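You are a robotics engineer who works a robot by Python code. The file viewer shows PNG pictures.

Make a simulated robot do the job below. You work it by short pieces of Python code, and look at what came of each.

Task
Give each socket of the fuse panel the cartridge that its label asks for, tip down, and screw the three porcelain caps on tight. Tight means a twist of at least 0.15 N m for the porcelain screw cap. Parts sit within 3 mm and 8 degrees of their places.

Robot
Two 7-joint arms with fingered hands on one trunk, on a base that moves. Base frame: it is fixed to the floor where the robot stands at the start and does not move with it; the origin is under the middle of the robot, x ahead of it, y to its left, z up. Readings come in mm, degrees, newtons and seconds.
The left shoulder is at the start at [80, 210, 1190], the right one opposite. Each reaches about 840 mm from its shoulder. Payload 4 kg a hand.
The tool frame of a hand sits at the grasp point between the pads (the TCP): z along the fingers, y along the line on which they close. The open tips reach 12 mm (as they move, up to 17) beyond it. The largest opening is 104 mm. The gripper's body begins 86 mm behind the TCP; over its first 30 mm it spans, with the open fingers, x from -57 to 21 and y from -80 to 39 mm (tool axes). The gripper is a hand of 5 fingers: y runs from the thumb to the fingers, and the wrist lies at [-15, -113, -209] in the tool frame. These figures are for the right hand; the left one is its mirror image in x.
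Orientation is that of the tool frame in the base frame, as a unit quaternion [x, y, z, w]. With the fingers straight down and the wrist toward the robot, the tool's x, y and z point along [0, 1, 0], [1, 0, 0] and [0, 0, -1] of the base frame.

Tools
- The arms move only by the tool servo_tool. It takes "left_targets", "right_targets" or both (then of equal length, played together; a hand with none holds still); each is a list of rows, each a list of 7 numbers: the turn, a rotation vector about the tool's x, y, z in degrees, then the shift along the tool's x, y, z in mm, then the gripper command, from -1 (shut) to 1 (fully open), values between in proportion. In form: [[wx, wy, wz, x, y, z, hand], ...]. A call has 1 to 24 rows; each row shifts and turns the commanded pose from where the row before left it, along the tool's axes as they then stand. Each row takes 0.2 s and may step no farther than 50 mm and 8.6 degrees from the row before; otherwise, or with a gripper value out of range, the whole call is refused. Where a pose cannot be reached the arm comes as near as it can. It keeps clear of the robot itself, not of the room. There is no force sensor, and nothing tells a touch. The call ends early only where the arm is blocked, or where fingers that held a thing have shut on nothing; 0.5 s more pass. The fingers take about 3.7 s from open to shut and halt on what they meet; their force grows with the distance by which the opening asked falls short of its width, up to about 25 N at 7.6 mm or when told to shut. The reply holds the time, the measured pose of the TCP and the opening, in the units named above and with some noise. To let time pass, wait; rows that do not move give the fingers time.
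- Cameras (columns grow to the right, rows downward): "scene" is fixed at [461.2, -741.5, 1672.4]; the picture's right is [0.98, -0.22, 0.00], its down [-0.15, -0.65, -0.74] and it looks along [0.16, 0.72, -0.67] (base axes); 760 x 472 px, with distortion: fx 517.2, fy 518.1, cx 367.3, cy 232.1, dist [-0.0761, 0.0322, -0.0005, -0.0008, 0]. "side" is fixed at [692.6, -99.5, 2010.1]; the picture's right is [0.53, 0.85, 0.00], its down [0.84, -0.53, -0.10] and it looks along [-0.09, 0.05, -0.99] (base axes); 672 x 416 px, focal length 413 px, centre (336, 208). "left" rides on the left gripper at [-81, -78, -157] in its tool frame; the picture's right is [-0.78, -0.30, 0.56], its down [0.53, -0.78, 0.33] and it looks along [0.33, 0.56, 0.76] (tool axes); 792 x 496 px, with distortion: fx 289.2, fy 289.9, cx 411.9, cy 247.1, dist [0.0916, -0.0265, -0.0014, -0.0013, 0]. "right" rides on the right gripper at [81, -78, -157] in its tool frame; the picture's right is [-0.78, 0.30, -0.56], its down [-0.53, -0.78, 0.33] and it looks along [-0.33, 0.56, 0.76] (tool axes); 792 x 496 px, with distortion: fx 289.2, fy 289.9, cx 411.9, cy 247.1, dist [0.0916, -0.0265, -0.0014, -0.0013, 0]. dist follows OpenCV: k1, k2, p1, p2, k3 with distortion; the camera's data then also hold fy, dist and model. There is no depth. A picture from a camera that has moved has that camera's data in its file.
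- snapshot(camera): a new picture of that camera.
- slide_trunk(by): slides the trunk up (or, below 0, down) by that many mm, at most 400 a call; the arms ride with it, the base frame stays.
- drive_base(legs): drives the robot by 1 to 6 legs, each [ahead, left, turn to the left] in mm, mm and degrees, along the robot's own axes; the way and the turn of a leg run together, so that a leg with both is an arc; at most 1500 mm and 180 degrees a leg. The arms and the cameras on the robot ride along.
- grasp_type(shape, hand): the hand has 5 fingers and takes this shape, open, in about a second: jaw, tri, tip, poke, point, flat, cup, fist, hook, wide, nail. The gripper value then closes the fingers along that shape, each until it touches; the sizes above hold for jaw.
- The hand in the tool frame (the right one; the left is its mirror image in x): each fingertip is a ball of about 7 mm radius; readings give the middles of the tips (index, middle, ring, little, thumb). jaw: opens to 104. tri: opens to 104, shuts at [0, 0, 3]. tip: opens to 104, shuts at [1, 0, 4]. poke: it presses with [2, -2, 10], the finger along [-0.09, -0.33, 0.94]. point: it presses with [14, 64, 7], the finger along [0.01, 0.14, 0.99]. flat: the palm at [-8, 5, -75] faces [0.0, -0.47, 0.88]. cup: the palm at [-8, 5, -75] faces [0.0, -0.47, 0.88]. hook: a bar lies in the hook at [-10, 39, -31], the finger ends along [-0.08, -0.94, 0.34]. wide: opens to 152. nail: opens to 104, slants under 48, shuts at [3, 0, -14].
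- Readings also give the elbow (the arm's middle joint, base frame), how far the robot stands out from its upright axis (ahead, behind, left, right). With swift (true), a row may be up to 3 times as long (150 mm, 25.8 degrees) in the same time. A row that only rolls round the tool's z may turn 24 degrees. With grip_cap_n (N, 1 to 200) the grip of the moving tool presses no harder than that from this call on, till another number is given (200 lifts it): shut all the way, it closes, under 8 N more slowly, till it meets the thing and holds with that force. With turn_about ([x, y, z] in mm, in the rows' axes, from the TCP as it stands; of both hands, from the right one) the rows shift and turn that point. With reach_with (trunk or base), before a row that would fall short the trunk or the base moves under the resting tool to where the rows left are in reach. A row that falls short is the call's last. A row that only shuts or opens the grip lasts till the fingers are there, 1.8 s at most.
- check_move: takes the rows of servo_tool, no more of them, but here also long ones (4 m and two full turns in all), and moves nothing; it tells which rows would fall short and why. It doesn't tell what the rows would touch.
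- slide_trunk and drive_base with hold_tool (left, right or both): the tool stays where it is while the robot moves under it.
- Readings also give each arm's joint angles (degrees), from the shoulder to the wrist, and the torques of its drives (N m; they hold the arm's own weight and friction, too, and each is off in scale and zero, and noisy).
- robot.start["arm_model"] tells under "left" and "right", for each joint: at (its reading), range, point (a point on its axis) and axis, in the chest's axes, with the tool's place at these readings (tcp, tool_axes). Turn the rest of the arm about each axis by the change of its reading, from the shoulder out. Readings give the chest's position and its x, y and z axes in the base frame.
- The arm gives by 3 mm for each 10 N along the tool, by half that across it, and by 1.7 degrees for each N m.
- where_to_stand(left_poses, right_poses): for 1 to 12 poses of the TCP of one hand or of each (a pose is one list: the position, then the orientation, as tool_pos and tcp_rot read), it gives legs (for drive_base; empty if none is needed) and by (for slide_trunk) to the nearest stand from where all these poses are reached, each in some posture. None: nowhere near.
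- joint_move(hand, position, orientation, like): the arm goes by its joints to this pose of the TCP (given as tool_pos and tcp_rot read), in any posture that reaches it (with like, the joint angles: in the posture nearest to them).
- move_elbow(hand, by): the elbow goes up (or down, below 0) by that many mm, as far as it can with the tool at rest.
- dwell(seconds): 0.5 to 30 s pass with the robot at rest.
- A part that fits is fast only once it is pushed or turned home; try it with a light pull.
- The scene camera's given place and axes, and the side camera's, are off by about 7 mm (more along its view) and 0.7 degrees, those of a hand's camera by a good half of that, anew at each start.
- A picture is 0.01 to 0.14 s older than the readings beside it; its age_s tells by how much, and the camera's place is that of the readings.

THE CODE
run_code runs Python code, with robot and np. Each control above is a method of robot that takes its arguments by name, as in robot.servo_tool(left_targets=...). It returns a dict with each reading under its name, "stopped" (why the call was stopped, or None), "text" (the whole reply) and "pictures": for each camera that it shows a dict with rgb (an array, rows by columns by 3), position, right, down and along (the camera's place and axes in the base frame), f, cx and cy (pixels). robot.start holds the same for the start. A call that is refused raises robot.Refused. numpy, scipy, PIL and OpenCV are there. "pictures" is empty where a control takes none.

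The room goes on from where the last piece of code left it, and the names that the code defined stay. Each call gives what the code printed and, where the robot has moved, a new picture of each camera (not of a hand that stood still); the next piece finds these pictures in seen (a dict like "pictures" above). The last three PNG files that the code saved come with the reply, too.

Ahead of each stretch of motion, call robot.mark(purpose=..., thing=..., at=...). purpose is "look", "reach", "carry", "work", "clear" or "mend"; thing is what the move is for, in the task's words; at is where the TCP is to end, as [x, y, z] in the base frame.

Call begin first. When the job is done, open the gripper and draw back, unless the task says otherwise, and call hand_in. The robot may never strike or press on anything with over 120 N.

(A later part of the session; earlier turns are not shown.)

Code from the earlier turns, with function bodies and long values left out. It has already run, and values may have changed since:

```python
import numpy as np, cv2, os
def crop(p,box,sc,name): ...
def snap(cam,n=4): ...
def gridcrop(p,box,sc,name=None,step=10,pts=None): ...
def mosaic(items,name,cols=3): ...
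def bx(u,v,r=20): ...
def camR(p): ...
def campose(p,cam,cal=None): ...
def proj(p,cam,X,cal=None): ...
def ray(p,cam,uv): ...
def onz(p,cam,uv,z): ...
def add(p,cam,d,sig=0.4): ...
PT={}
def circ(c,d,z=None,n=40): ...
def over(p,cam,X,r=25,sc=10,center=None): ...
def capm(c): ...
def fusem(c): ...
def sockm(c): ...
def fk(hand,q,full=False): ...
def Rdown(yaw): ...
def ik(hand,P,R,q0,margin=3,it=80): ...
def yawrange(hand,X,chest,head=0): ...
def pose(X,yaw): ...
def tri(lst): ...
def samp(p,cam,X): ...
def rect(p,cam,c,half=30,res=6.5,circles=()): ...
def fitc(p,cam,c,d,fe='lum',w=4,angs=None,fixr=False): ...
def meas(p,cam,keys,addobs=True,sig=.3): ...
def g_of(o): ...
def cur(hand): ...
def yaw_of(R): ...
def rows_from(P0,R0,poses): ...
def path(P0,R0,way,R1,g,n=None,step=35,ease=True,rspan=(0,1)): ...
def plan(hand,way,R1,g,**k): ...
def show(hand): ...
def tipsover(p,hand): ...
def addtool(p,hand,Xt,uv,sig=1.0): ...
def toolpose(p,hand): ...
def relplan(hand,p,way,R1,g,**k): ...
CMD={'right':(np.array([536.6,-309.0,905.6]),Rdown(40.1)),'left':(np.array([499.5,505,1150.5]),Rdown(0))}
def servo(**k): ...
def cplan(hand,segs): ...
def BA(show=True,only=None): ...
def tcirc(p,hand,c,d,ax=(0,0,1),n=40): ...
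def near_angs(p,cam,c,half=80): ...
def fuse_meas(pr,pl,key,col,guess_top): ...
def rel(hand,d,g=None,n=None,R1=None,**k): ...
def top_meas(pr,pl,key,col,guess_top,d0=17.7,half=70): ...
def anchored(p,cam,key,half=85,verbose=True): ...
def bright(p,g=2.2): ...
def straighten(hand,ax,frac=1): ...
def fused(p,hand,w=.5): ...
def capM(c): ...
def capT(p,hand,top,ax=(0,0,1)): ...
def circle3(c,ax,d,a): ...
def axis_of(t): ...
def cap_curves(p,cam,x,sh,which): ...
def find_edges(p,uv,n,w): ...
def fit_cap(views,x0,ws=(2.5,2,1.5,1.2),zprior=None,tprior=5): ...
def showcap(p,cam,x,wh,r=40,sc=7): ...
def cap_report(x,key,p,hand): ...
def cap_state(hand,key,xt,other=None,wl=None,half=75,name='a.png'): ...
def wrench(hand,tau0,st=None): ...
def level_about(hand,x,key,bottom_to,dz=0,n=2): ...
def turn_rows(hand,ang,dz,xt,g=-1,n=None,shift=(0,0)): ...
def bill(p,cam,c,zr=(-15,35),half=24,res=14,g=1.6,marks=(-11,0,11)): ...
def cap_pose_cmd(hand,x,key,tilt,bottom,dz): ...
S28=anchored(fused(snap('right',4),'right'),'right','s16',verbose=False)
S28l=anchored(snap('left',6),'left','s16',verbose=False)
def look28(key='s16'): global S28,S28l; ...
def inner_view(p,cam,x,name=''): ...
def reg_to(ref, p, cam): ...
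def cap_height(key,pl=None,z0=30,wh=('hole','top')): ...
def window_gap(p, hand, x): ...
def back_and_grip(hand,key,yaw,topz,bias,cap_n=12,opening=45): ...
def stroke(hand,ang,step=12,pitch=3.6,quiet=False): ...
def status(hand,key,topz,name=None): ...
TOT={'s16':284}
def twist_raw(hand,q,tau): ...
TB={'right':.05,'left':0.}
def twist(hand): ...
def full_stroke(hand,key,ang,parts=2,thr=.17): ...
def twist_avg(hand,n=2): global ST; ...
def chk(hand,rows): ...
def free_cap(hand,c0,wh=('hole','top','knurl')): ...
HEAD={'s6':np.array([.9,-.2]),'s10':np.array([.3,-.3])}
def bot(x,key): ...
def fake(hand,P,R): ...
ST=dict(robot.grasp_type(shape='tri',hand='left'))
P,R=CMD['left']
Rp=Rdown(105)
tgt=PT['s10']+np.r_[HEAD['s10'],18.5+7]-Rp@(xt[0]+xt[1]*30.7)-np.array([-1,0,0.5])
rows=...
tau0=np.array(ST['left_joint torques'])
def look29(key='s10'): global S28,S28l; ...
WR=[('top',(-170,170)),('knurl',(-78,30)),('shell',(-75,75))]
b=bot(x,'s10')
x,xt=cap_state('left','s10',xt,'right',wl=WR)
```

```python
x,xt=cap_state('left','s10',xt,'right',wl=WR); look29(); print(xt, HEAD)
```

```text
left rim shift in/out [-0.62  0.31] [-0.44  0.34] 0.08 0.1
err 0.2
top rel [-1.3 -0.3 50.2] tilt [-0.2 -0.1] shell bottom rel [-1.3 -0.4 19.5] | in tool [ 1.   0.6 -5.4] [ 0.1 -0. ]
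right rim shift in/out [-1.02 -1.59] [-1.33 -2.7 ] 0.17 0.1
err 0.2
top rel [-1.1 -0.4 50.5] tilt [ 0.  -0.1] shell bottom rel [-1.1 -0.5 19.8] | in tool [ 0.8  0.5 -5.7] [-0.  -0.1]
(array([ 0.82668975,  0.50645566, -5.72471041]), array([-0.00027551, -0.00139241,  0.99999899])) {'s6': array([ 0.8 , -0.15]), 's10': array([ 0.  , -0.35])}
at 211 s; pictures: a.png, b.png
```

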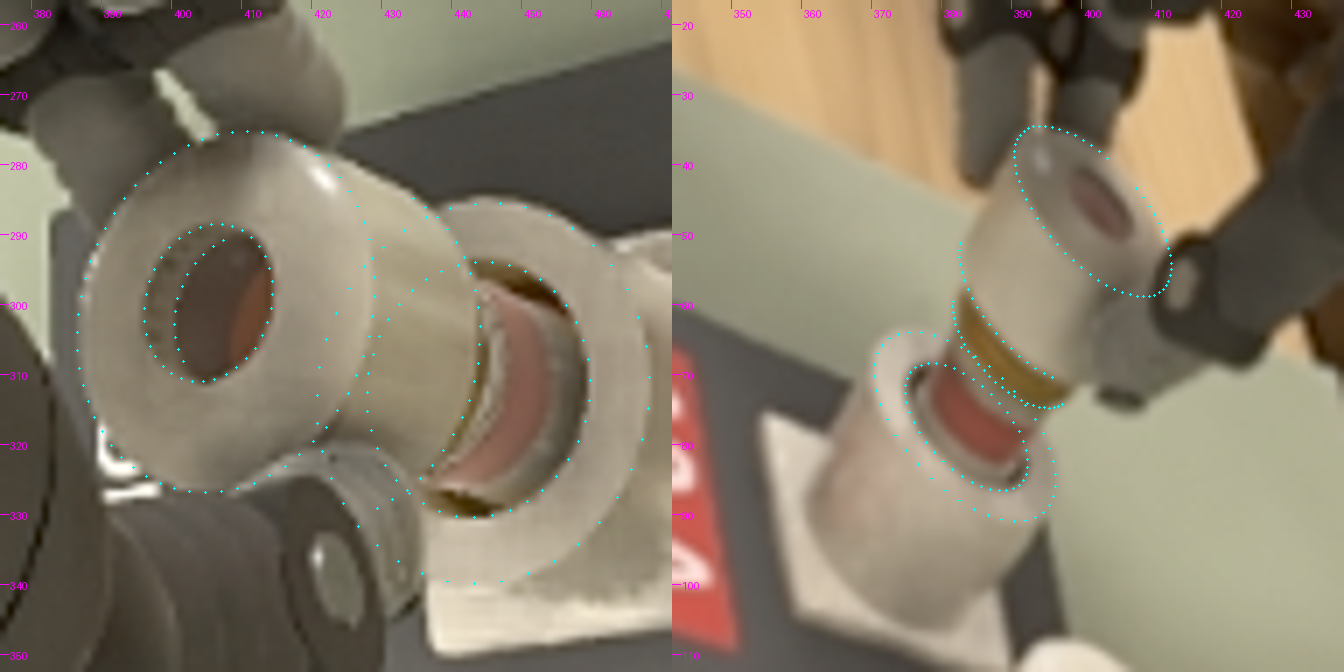

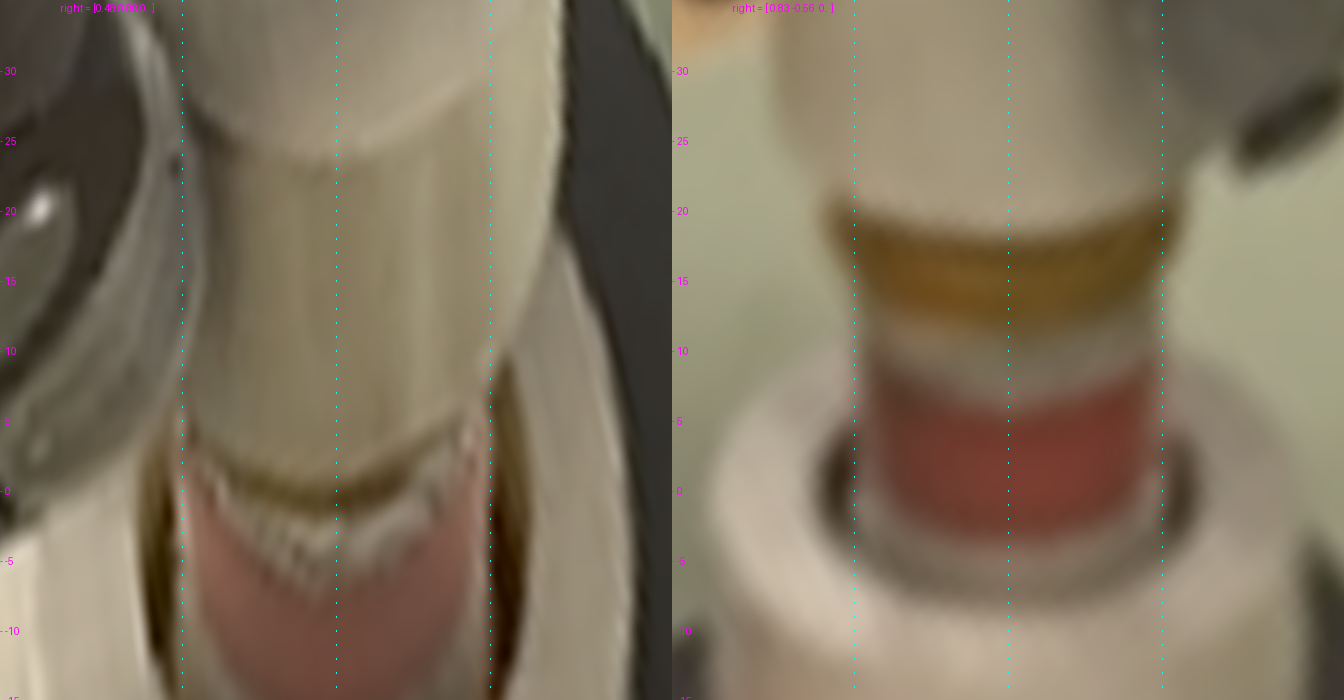

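```python
robot.mark(purpose='carry',thing='porcelain cap for the 10 A socket',at=[672.5,337.3,946])
P,R=CMD['left']
rows=cplan('left',[([P+[0.9,0.2,-2]],R,-1,dict(n=2)),([P+[0.9,0.2,-7.5]],R,-1,dict(n=4))])
servo(left_targets=rows)
print('F',wrench('left',tau0).round(2), cur('left')[0]-CMD['left'][0])
x,xt2=cap_state('left','s10',xt,'right',wl=WR); look29()
```

```text
left t 212.9 [673.2 337.9 959.4] yaw 105.2 tilt [ 0.02 -0.11] open 26.2 stop None
   tips [-9.0, 19.4, 4.6] [9.4, 18.8, 4.0] [0.7, -22.1, 2.8] 
   q [2.5, 96.7, -110.4, 48.6, 89.0, -110.8, 146.5] tau [0.47, 12.29, 1.81, -1.83, -0.35, -0.49, 0.01] chest [111.6, 198.3, 1189.4]
   cmd [675.2 337.6 956.1] yaw 105.0 tilt [0. 0.]
F [ 0.33  0.08 -3.41  0.04] [-1.96269148  0.29057262  3.29093974]
left rim shift in/out [-0.55  0.83] [-0.32  0.96] 0.08 0.03
err 0.18
top rel [-0.6  0.6 45. ] tilt [-0.3 -0.7] shell bottom rel [-0.7  0.2 14.3] | in tool [ 1.   0.8 -5.7] [ 0.4 -0.6]
right rim shift in/out [0.68 3.38] [0.08 1.94] 0.15 0.08
err 0.2
top rel [-0.2  0.4 45.6] tilt [-0.1 -0.6] shell bottom rel [-0.3  0.1 14.9] | in tool [ 0.7  0.5 -6.3] [ 0.2 -0.5]
at 213 s; pictures: scene, left, side, a.png, b.png
```

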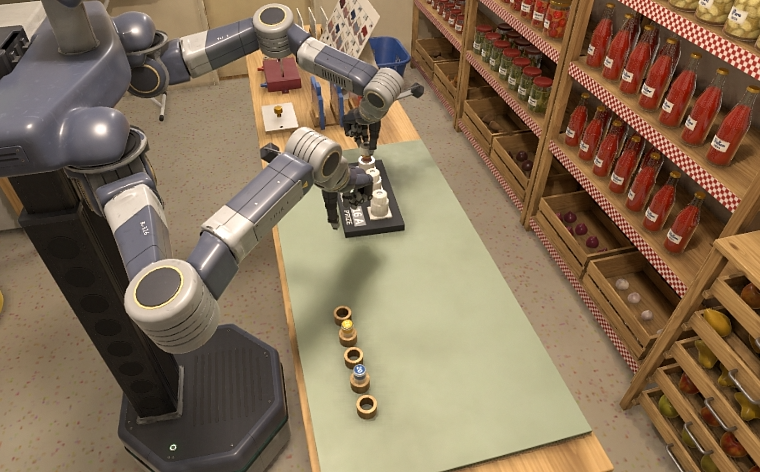

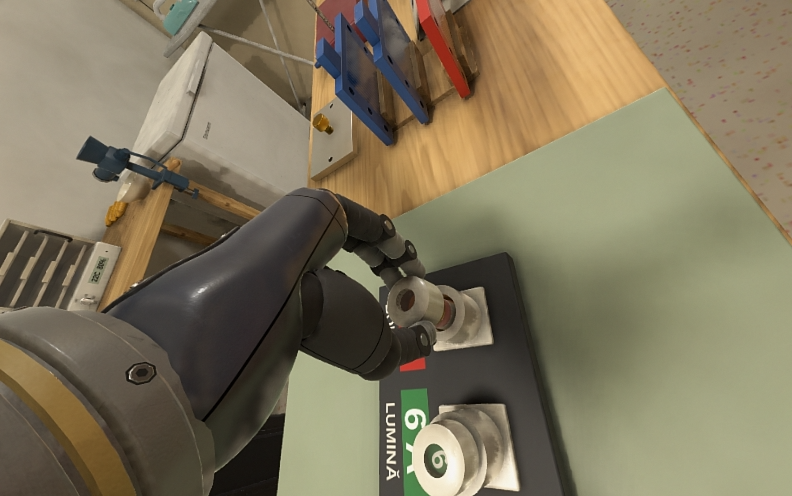

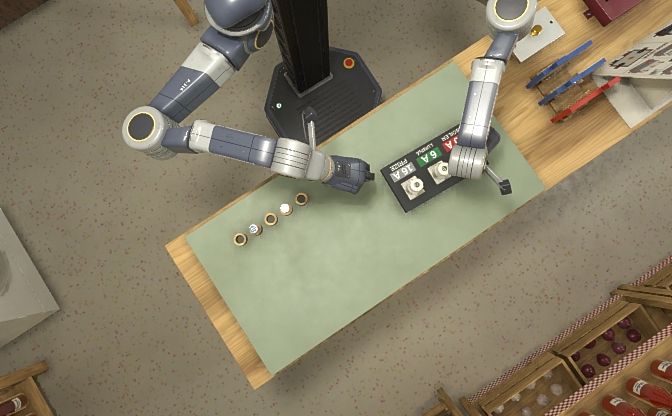

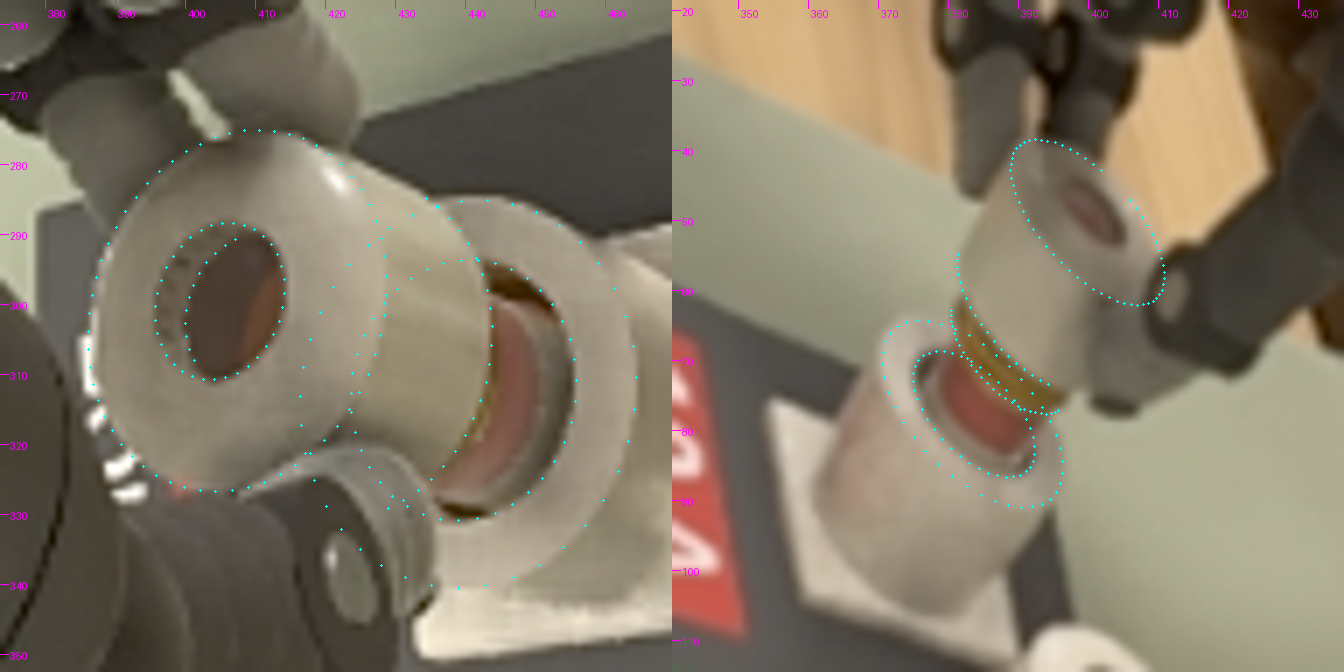

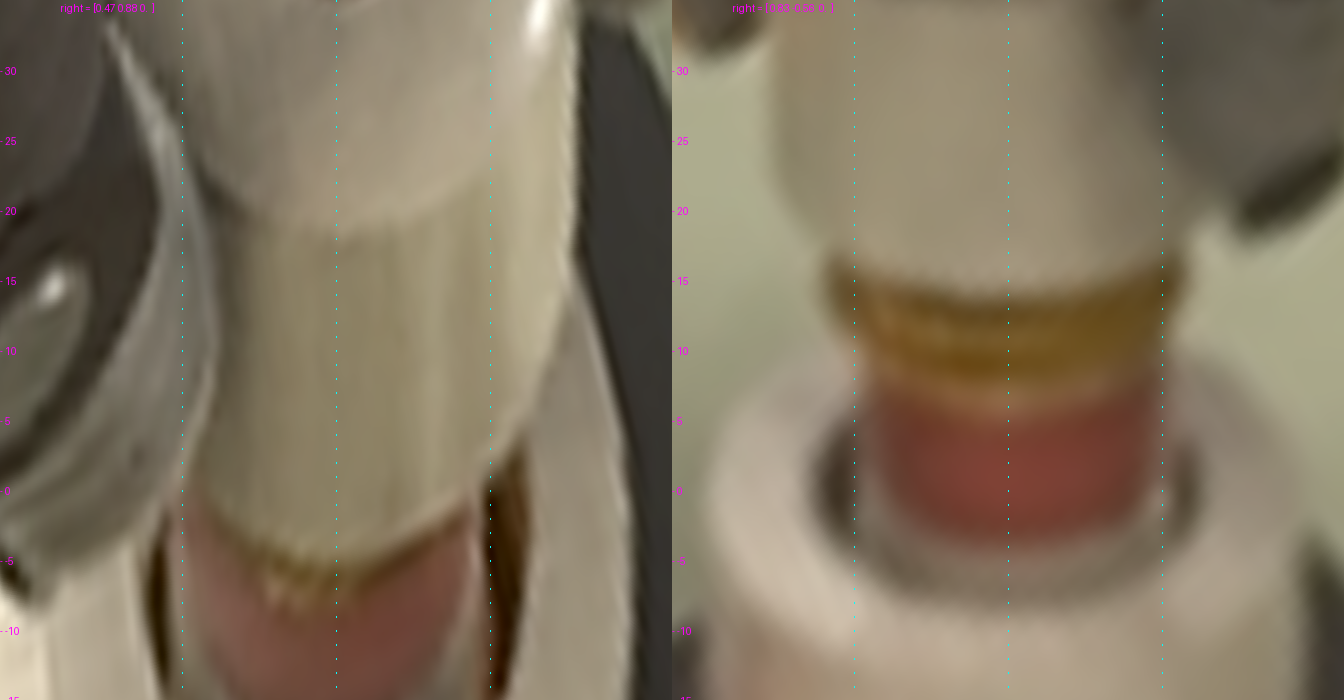

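```python
servo(left_targets=rel('left',[0.1,-4.2,-0.8],g=-1,n=4))
print('F',wrench('left',tau0).round(2), cur('left')[0]-CMD['left'][0])
x,xt2=cap_state('left','s10',xt,'right',wl=WR); look29()
```

```text
left t 214.1 [670.7 333.8 957.5] yaw 105.2 tilt [-0.11 -0.02] open 26.3 stop None
   tips [-9.0, 19.4, 4.6] [9.4, 18.8, 4.0] [0.6, -22.2, 2.4] 
   q [1.9, 96.4, -110.3, 48.3, 88.9, -110.9, 146.8] tau [0.12, 14.58, 2.8, -1.81, -0.28, -0.62, 0.08] chest [112.0, 198.8, 1189.3]
   cmd [675.3 333.4 955.3] yaw 105.0 tilt [0. 0.]
F [ 0.16 -1.79  0.59  0.14] [-4.56269148  0.39057262  2.19093974]
left rim shift in/out [-1.93  0.64] [-1.72  0.98] 0.1 0.11
err 0.2
top rel [-0.2 -3.1 42.8] tilt [-0.3  0.7] shell bottom rel [-0.3 -2.8 12.1] | in tool [ 0.6  0.5 -5.6] [0.  0.7]
right rim shift in/out [-0.58 -0.74] [-0.89 -4.03] 0.15 0.05
err 0.19
top rel [-0.2 -3.1 42.8] tilt [-0.2  0.3] shell bottom rel [-0.3 -2.9 12. ] | in tool [ 0.6  0.5 -5.5] [0.1 0.3]
at 214 s; pictures: scene, left, side, a.png, b.png
```

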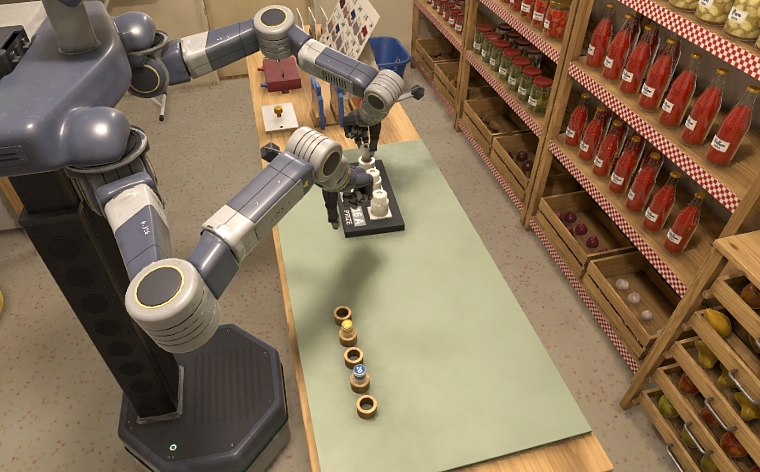

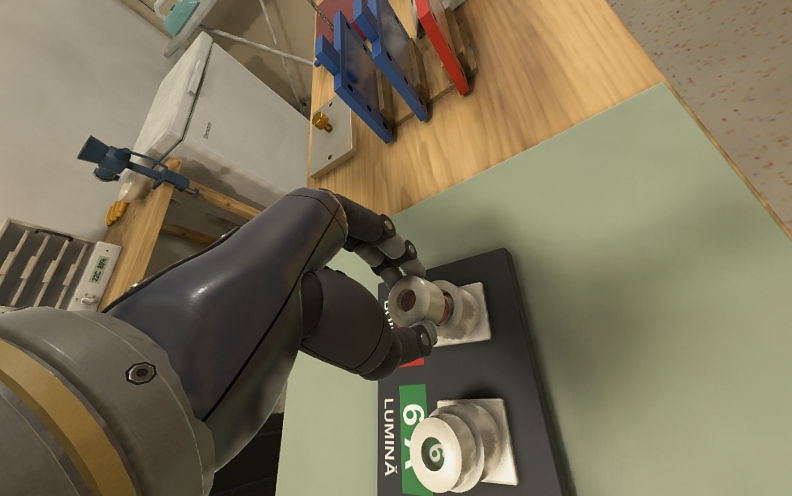

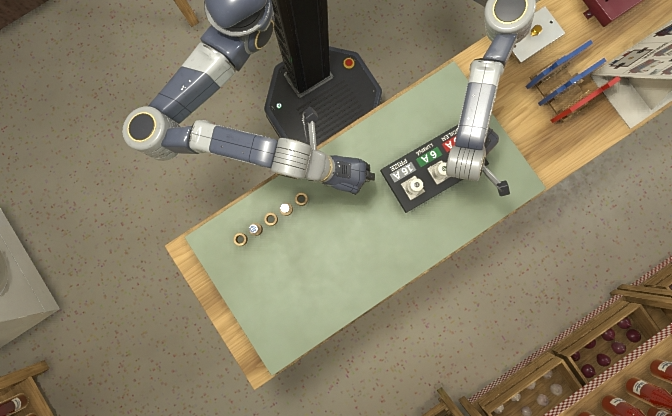

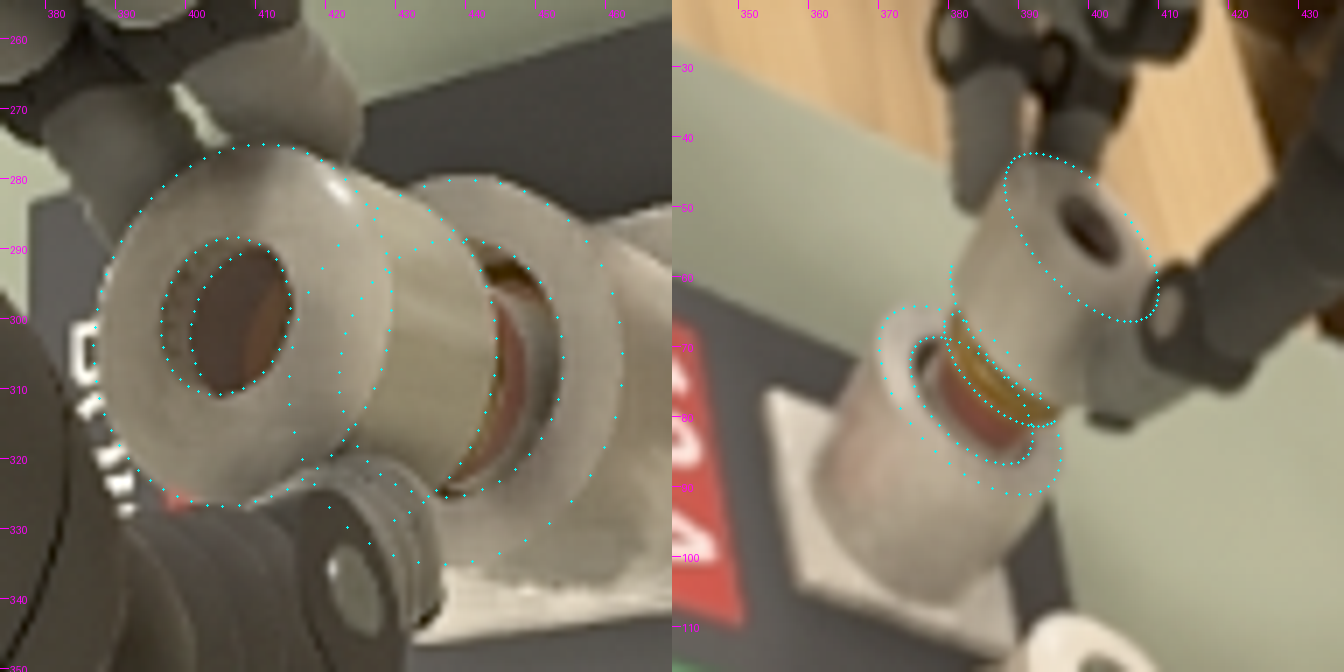

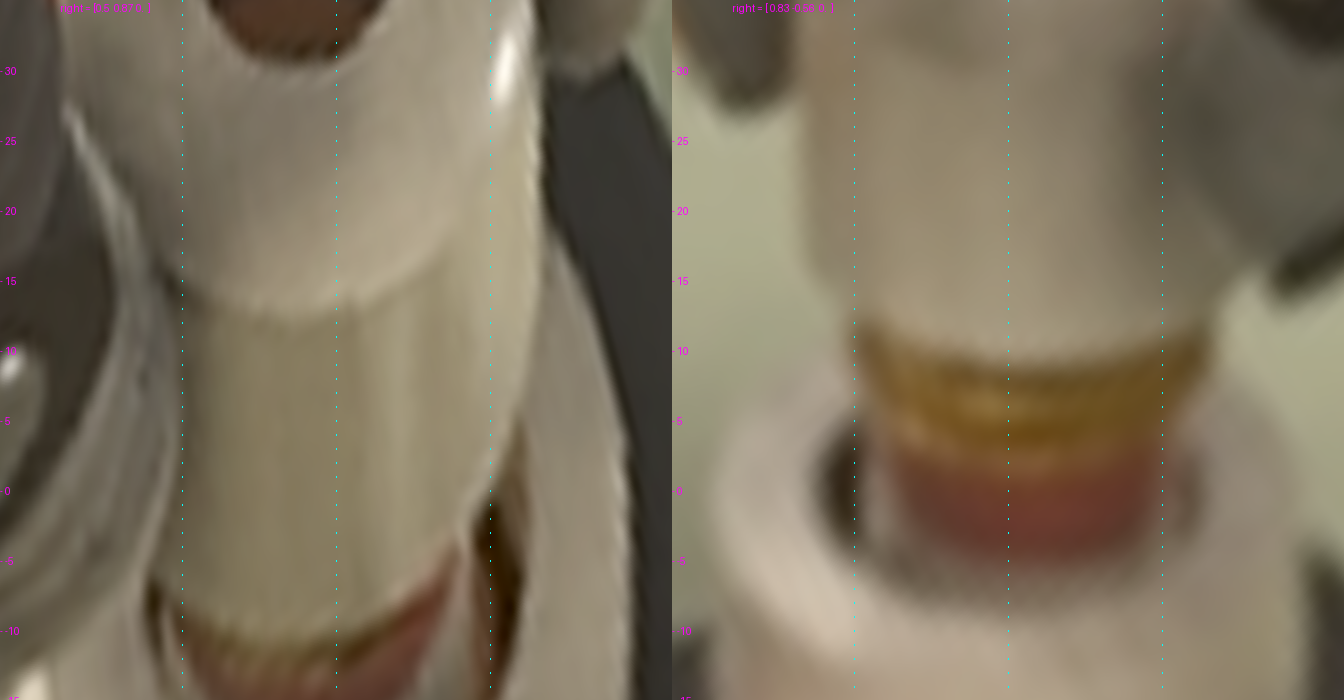

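```python
P,R=CMD['left']
rows=cplan('left',[([P+[0.3,3.2,-5]],R,-1,dict(n=3)),([P+[0.3,3.2,-9]],R,-1,dict(n=2))])
servo(left_targets=rows)
print('F',wrench('left',tau0).round(2), cur('left')[0]-CMD['left'][0])
x,xt2=cap_state('left','s10',xt,'right',wl=WR); look29()
```

```text
left t 216.1 [674.1 337.1 948.9] yaw 105.3 tilt [0. 0.] open 26.3 stop None
   tips [-9.0, 19.4, 4.6] [9.4, 18.8, 4.0] [0.6, -22.2, 2.4] 
   q [1.9, 95.3, -110.5, 47.8, 88.2, -110.1, 146.7] tau [-0.94, 13.82, 3.15, -1.92, -0.31, -0.22, 0.08] chest [111.5, 197.7, 1189.7]
   cmd [675.6 336.6 946.3] yaw 105.0 tilt [0. 0.]
F [ 1.39 -2.92 -0.    0.13] [-1.46269148  0.49057262  2.59093974]
left rim shift in/out [-0.52  0.91] [-0.2   1.09] 0.12 0.06
err 0.2
top rel [ 1.5 -1.  35. ] tilt [-2.1 -0.3] shell bottom rel [ 0.3 -1.1  4.3] | in tool [ 0.2  0.1 -6.3] [2.1 0.2]
right rim shift in/out [-0.52 -0.53] [-0.98 -4.59] 0.25 0.05
err 0.13
top rel [ 0.7 -0.5 33.7] tilt [-2.   0.3] shell bottom rel [-0.4 -0.4  3. ] | in tool [ 0.8  0.7 -5. ] [1.8 0.7]
at 216 s; pictures: scene, left, side, a.png, b.png
```

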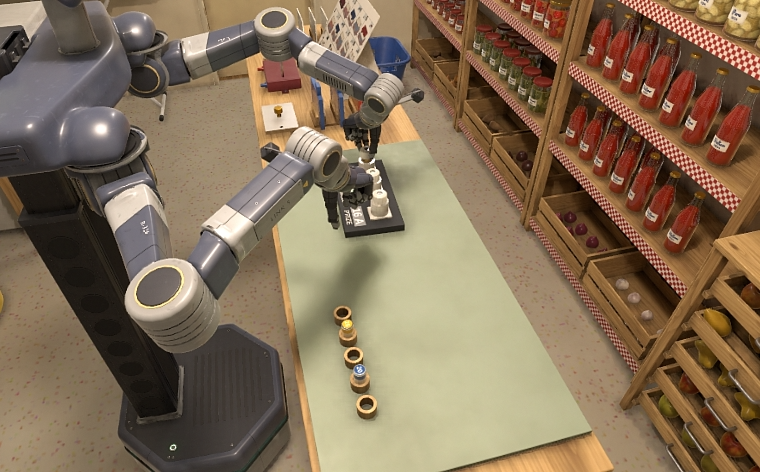

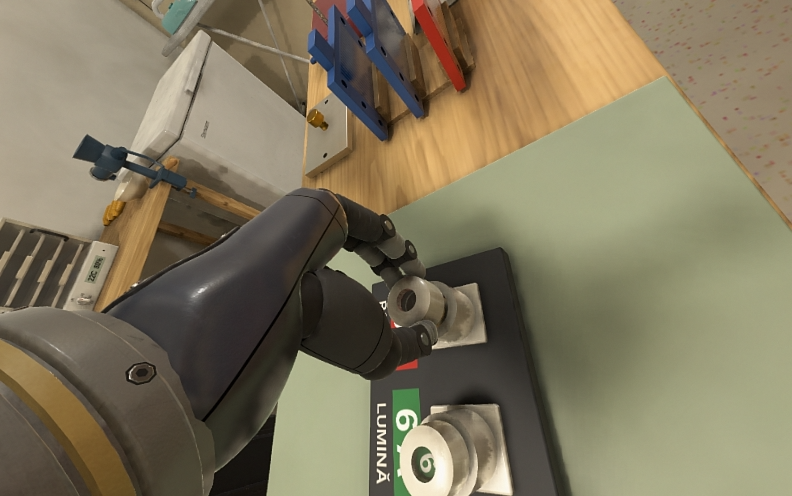

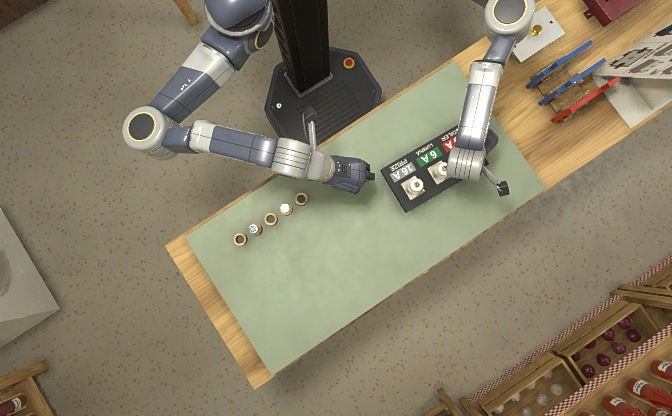

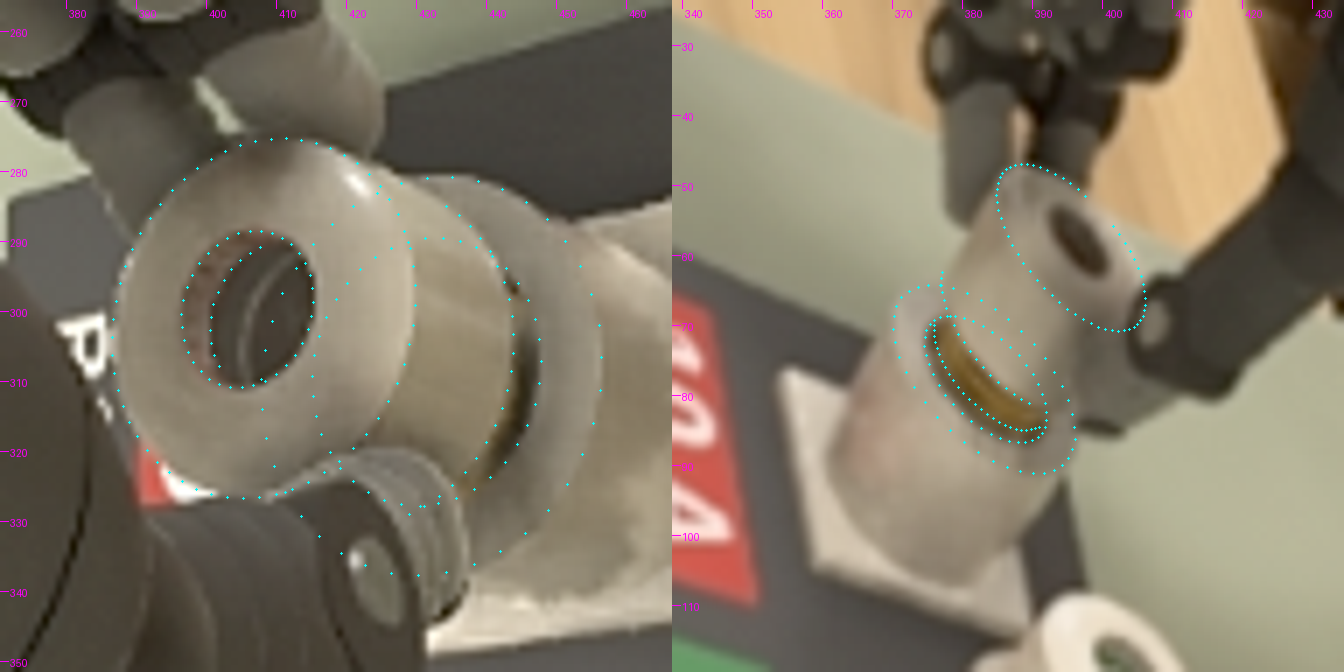

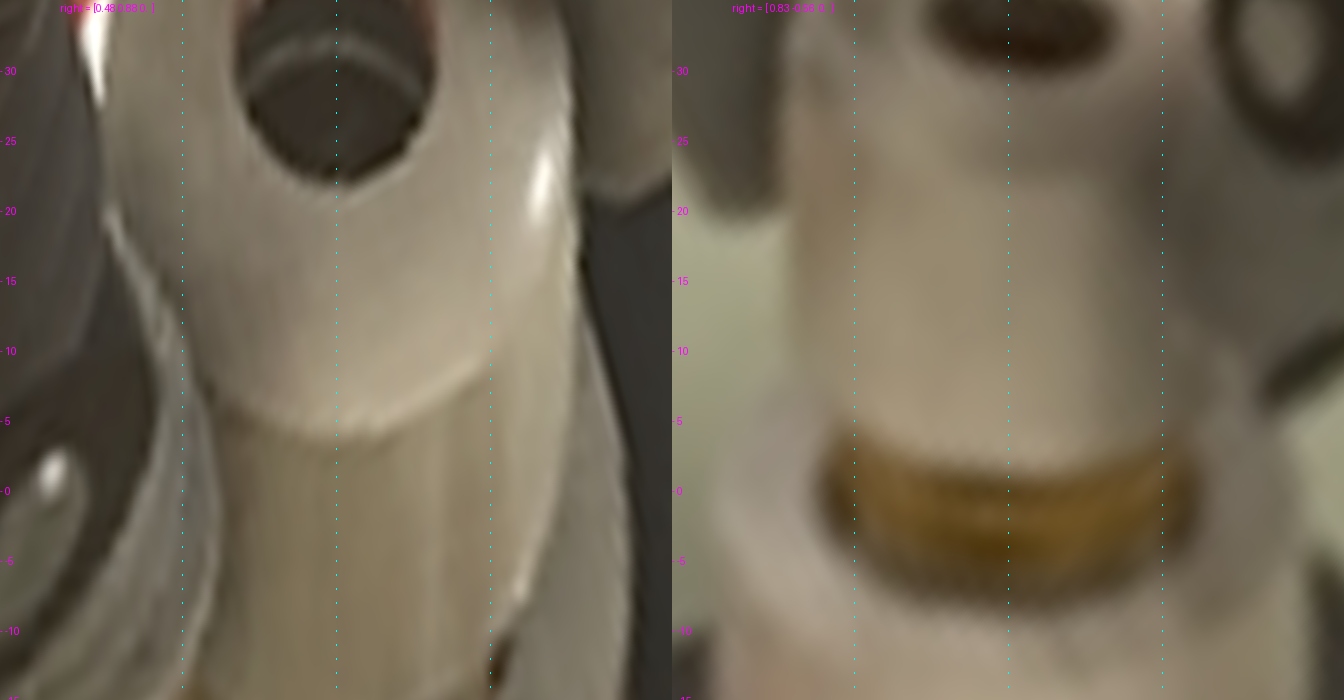

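```python
servo(left_targets=rel('left',[-0.4,0.4,-6.5],g=-1,n=4))
print('F',wrench('left',tau0).round(2), cur('left')[0]-CMD['left'][0])
x,xt2=cap_state('left','s10',xt,'right',wl=WR); look29()
print(chk('left',turn_rows('left',-200,0.3,xt,n=24)))
```

```text
left t 217.1 [673.6 337.2 945.9] yaw 105.2 tilt [0.11 0.02] open 26.6 stop None
   tips [-9.0, 19.4, 4.6] [8.6, 18.0, 3.2] [0.6, -22.2, 2.4] 
   q [2.0, 94.9, -110.4, 47.8, 87.8, -109.9, 146.9] tau [-0.05, 9.55, 2.18, -0.81, 0.37, 0.53, -0.06] chest [111.3, 197.9, 1190.2]
   cmd [675.2 337.  939.8] yaw 105.0 tilt [0. 0.]
F [ 1.02 -2.18 -9.98  0.06] [-1.56269148  0.19057262  6.09093974]
left rim shift in/out [-0.2   0.47] [0.17 1.07] 0.15 0.1
err 0.19
top rel [-0.3 -0.1 32.1] tilt [-0.5  0.4] shell bottom rel [-0.6  0.1  1.4] | in tool [ 0.7  0.6 -6.6] [0.5 0.4]
right rim shift in/out [-0.24  0.27] [-1.43 -3.77] 0.25 0.13
err 0.19
top rel [-0.3 -0.1 32.1] tilt [-0.7  0.2] shell bottom rel [-0.7  0.1  1.3] | in tool [ 0.7  0.6 -6.6] [0.7 0.3]
every row is in reach
at 217 s; pictures: scene, side, a.png, b.png
```

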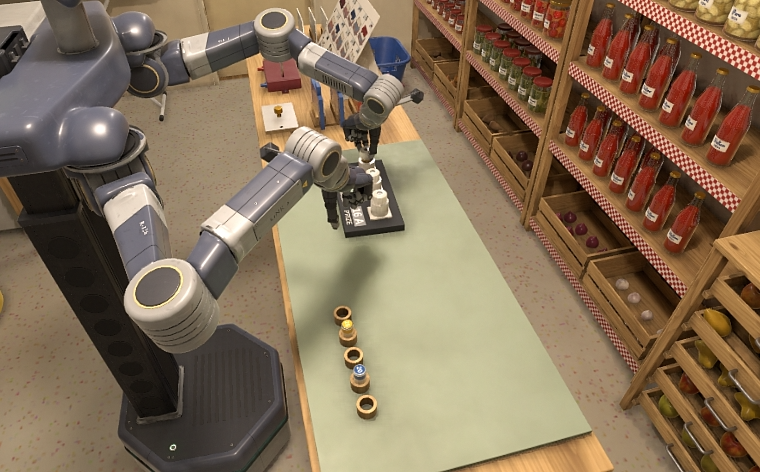

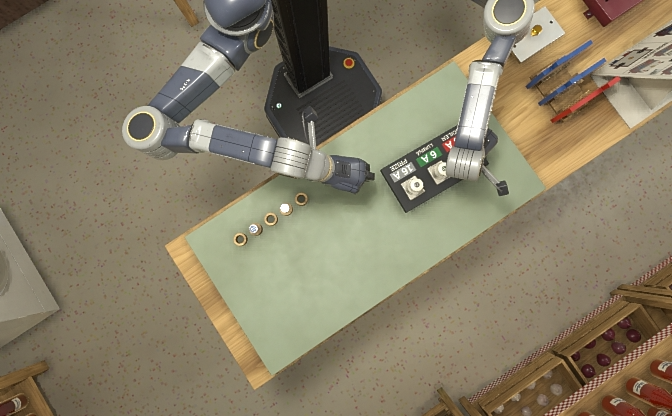

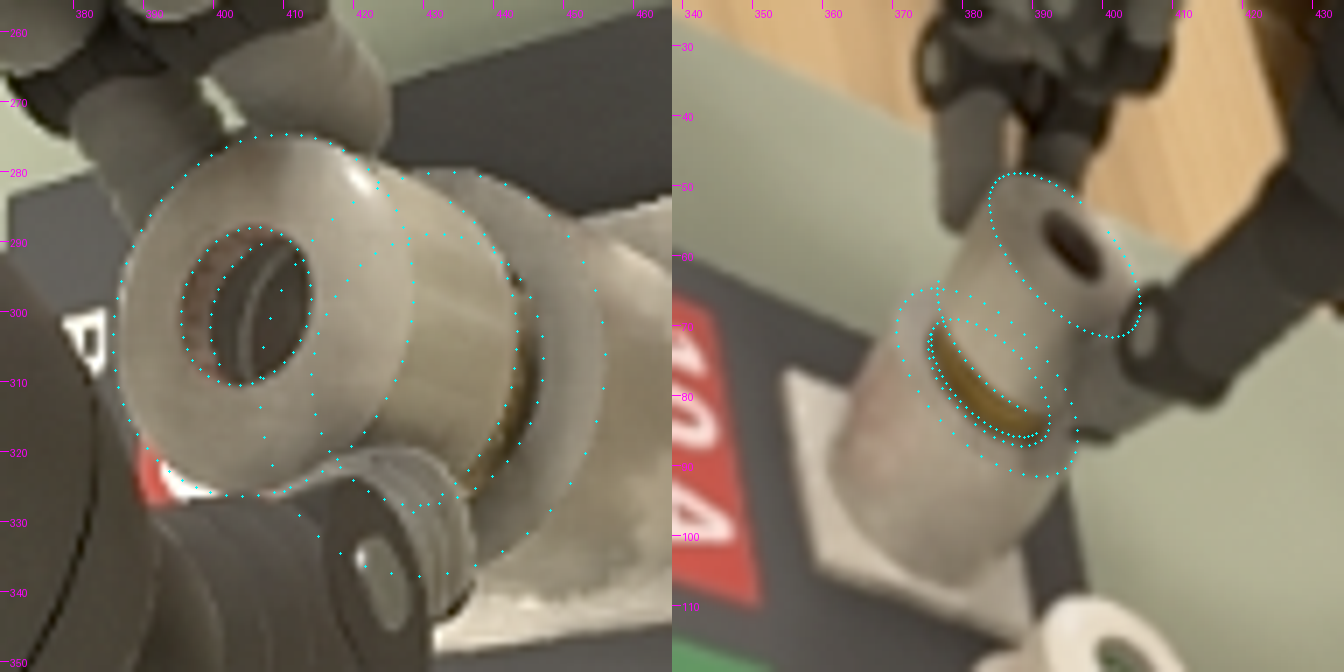

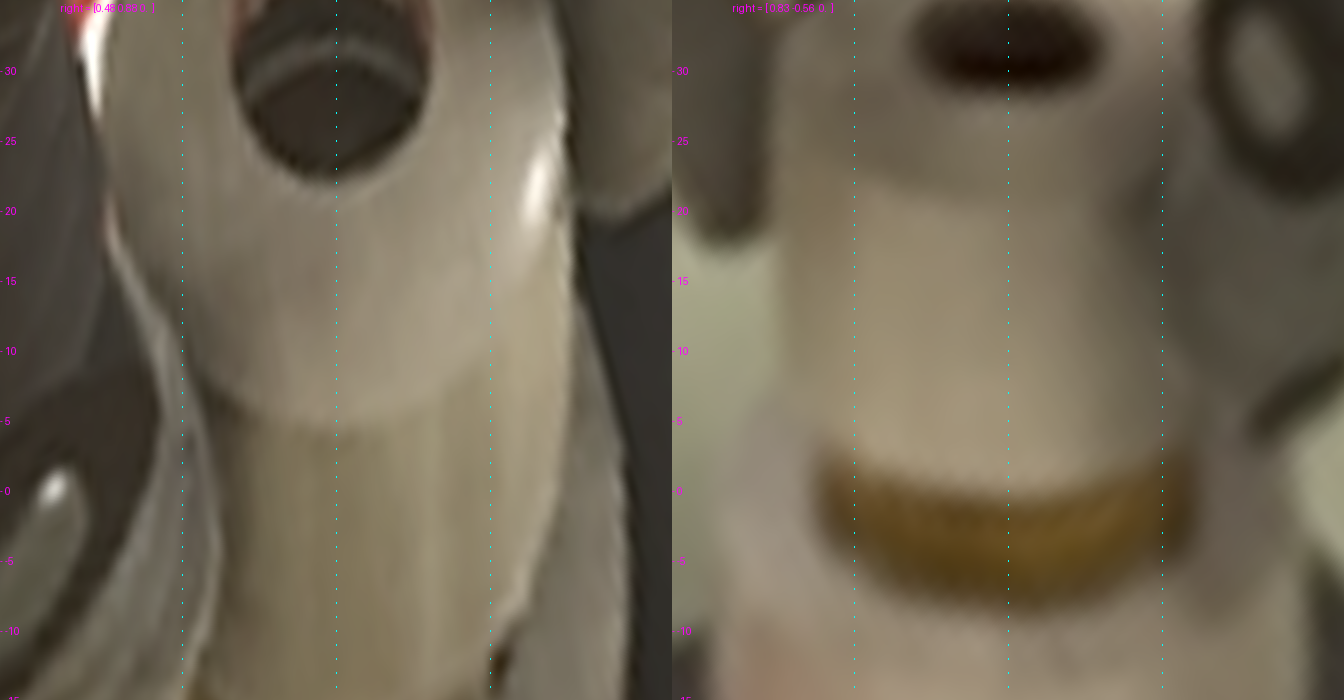

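```python
robot.mark(purpose='work',thing='porcelain cap of the 10 A socket',at=[672.5,337.3,937])
xt=(xt2[0],np.array([0,0,1.]))
servo(left_targets=turn_rows('left',-125,0.6,xt,n=15,shift=(0.2,0)))
TOT['s10']=125
print('twist',twist('left'), cur('left')[0]-CMD['left'][0], ST['left_elbow'] if 'left_elbow' in ST else [k for k in ST])
im,g=status('left','s10',31,'a.png')
print(chk('left',turn_rows('left',-110,-0.5,xt,n=13)))
```

```text
left t 220.5 [672.7 334.7 944.4] yaw -20.0 tilt [ 0.32 -0.06] open 27.0 stop None
   tips [-8.3, 18.4, 3.6] [8.6, 18.0, 3.2] [0.3, -23.0, 2.5] 
   q [40.4, 102.5, -109.9, 93.5, 74.5, -39.3, 45.4] tau [0.9, 8.49, 2.85, -1.32, -0.06, 0.2, -0.05] chest [111.6, 198.4, 1190.4]
   cmd [673.7 337.  940.4] yaw -20.0 tilt [0. 0.]
twist 0.08848620344525408 [-1.04206005 -2.27255455  3.99093974] [400.3, 608.4, 1260.6]
  cap [ 1.1 -1.8 31.1] tilt [0.1 0.2] err 0.19 in tool [ 1.   0.6 -5.8] gap 12.30 tau7 -0.05
every row is in reach
at 221 s; pictures: scene, left, side, a.png
```

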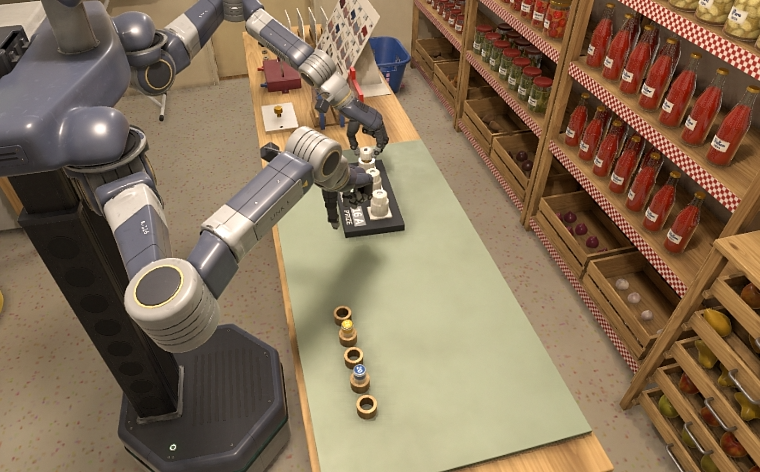

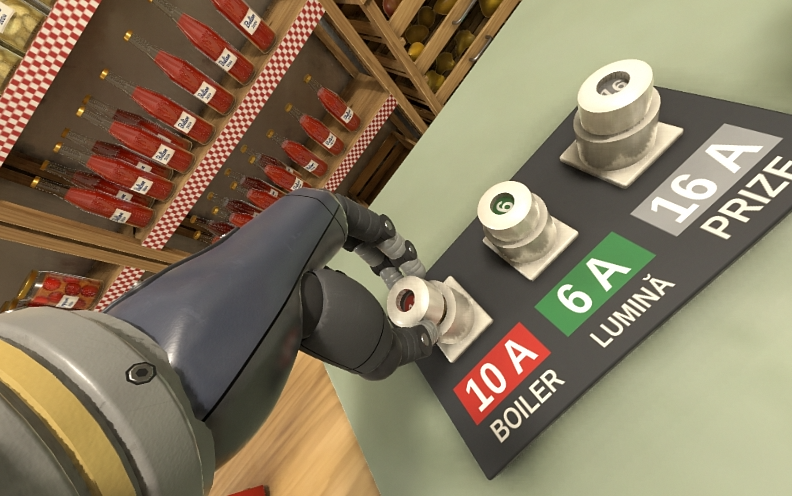

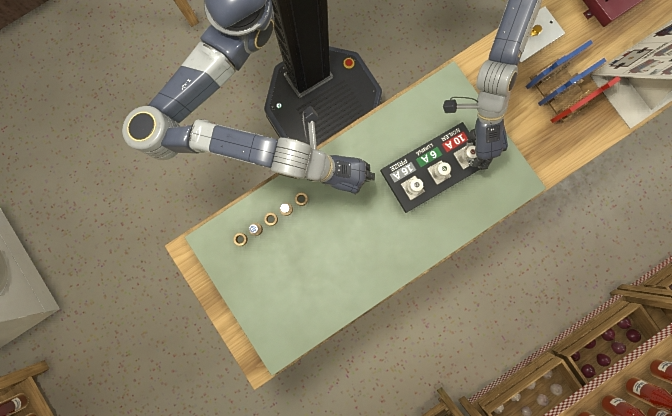

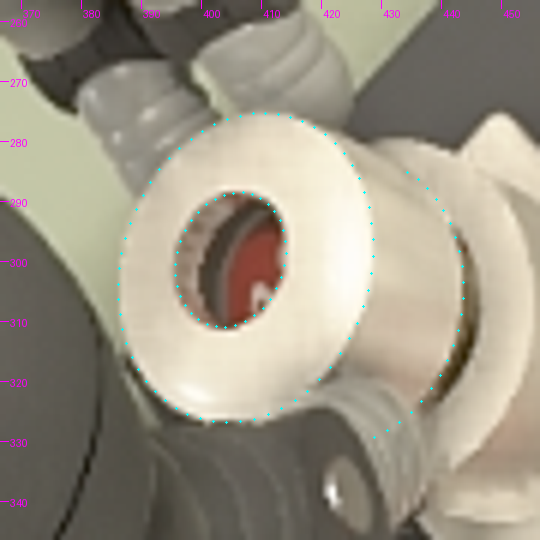

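```python
servo(left_targets=turn_rows('left',-110,-0.4,xt,n=13))
TOT['s10']+=110
print('twist',twist('left'), cur('left')[0]-CMD['left'][0], ST['left_elbow'])
im,g=status('left','s10',30,'a.png')
```

```text
left t 223.5 [671.4 336.5 943.6] yaw -129.6 tilt [ 0.07 -0.15] open 27.2 stop None
   tips [-9.2, 19.6, 2.8] [8.6, 18.0, 3.2] [0.2, -22.2, 2.5] 
   q [16.7, 85.5, -87.4, 32.1, 119.7, -102.1, -111.4] tau [0.11, 14.11, 1.94, -0.38, 0.29, 0.26, -0.15] chest [111.1, 199.6, 1189.7]
   cmd [674.4 338.3 940. ] yaw -130.0 tilt [0. 0.]
twist 0.11889760447738877 [-3.00293103 -1.81582155  3.59093974] [470.2, 515.2, 1164.8]
  cap [-1.6 -1.6 30. ] tilt [-0.1 -0.4] err 0.20 in tool [ 0.4  0.6 -6.3] gap 11.95 tau7 -0.15
at 223 s; pictures: scene, left, side, a.png
```

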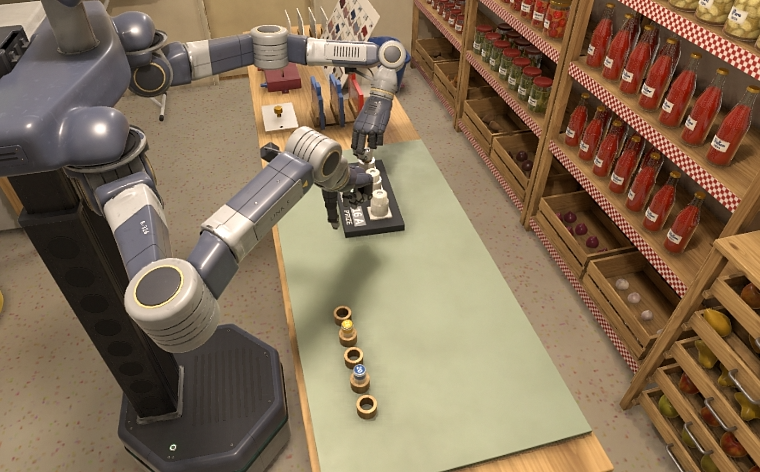

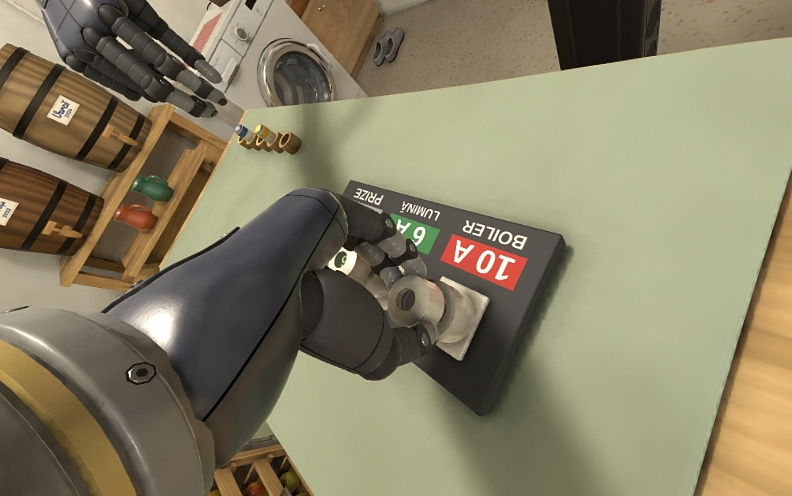

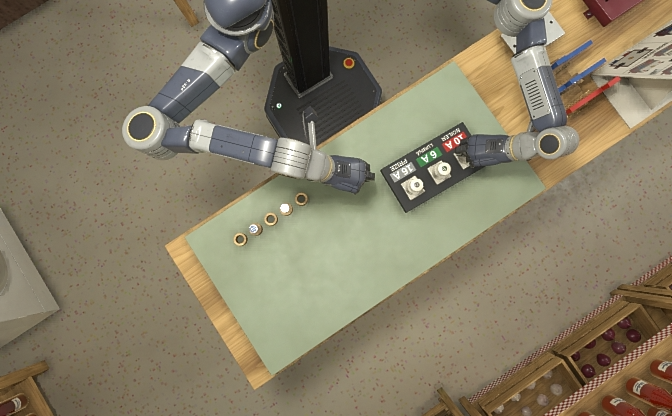

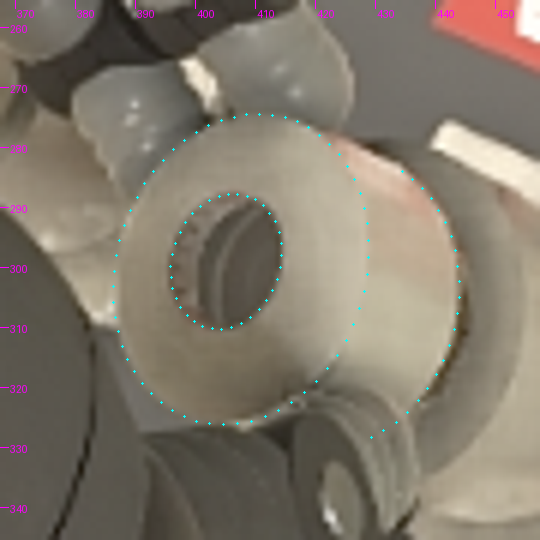

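```python
for q,t in [([2.0, 94.9, -110.4, 47.8, 87.8, -109.9, 146.9],[-0.05, 9.55, 2.18, -0.81, 0.37, 0.53, -0.06]),([40.4, 102.5, -109.9, 93.5, 74.5, -39.3, 45.4],[0.9, 8.49, 2.85, -1.32, -0.06, 0.2, -0.05]),(ST['left_joint angles'],ST['left_joint torques'])]:
    print(twist_raw('left',q,t))
print(TB)
G=g_of(45)
print(chk('left',[[0,0,-20,0,0,0,G]]*12+[[0,0,20,0,0,0,G]]*12))
print([ (j['range']) for j in robot.start['arm_model']['left']['joints']] if 'joints' in robot.start['arm_model']['left'] else robot.start['arm_model']['left'].keys())
```

```text
(np.float64(0.017224845070817014), array([0.64699805, 0.05370501, 0.03465803]))
(np.float64(0.08848620344525408), array([-0.16437743, -0.06478126,  0.11143021]))
(np.float64(0.11889760447738877), array([-0.15133905,  0.36064494, -0.0839657 ]))
{'right': 0.05, 'left': 0.0}
every row is in reach
dict_keys(['at', 'range', 'point', 'axis', 'slides', 'tcp', 'tool_axes'])
at 223 s; pictures: scene, side
```

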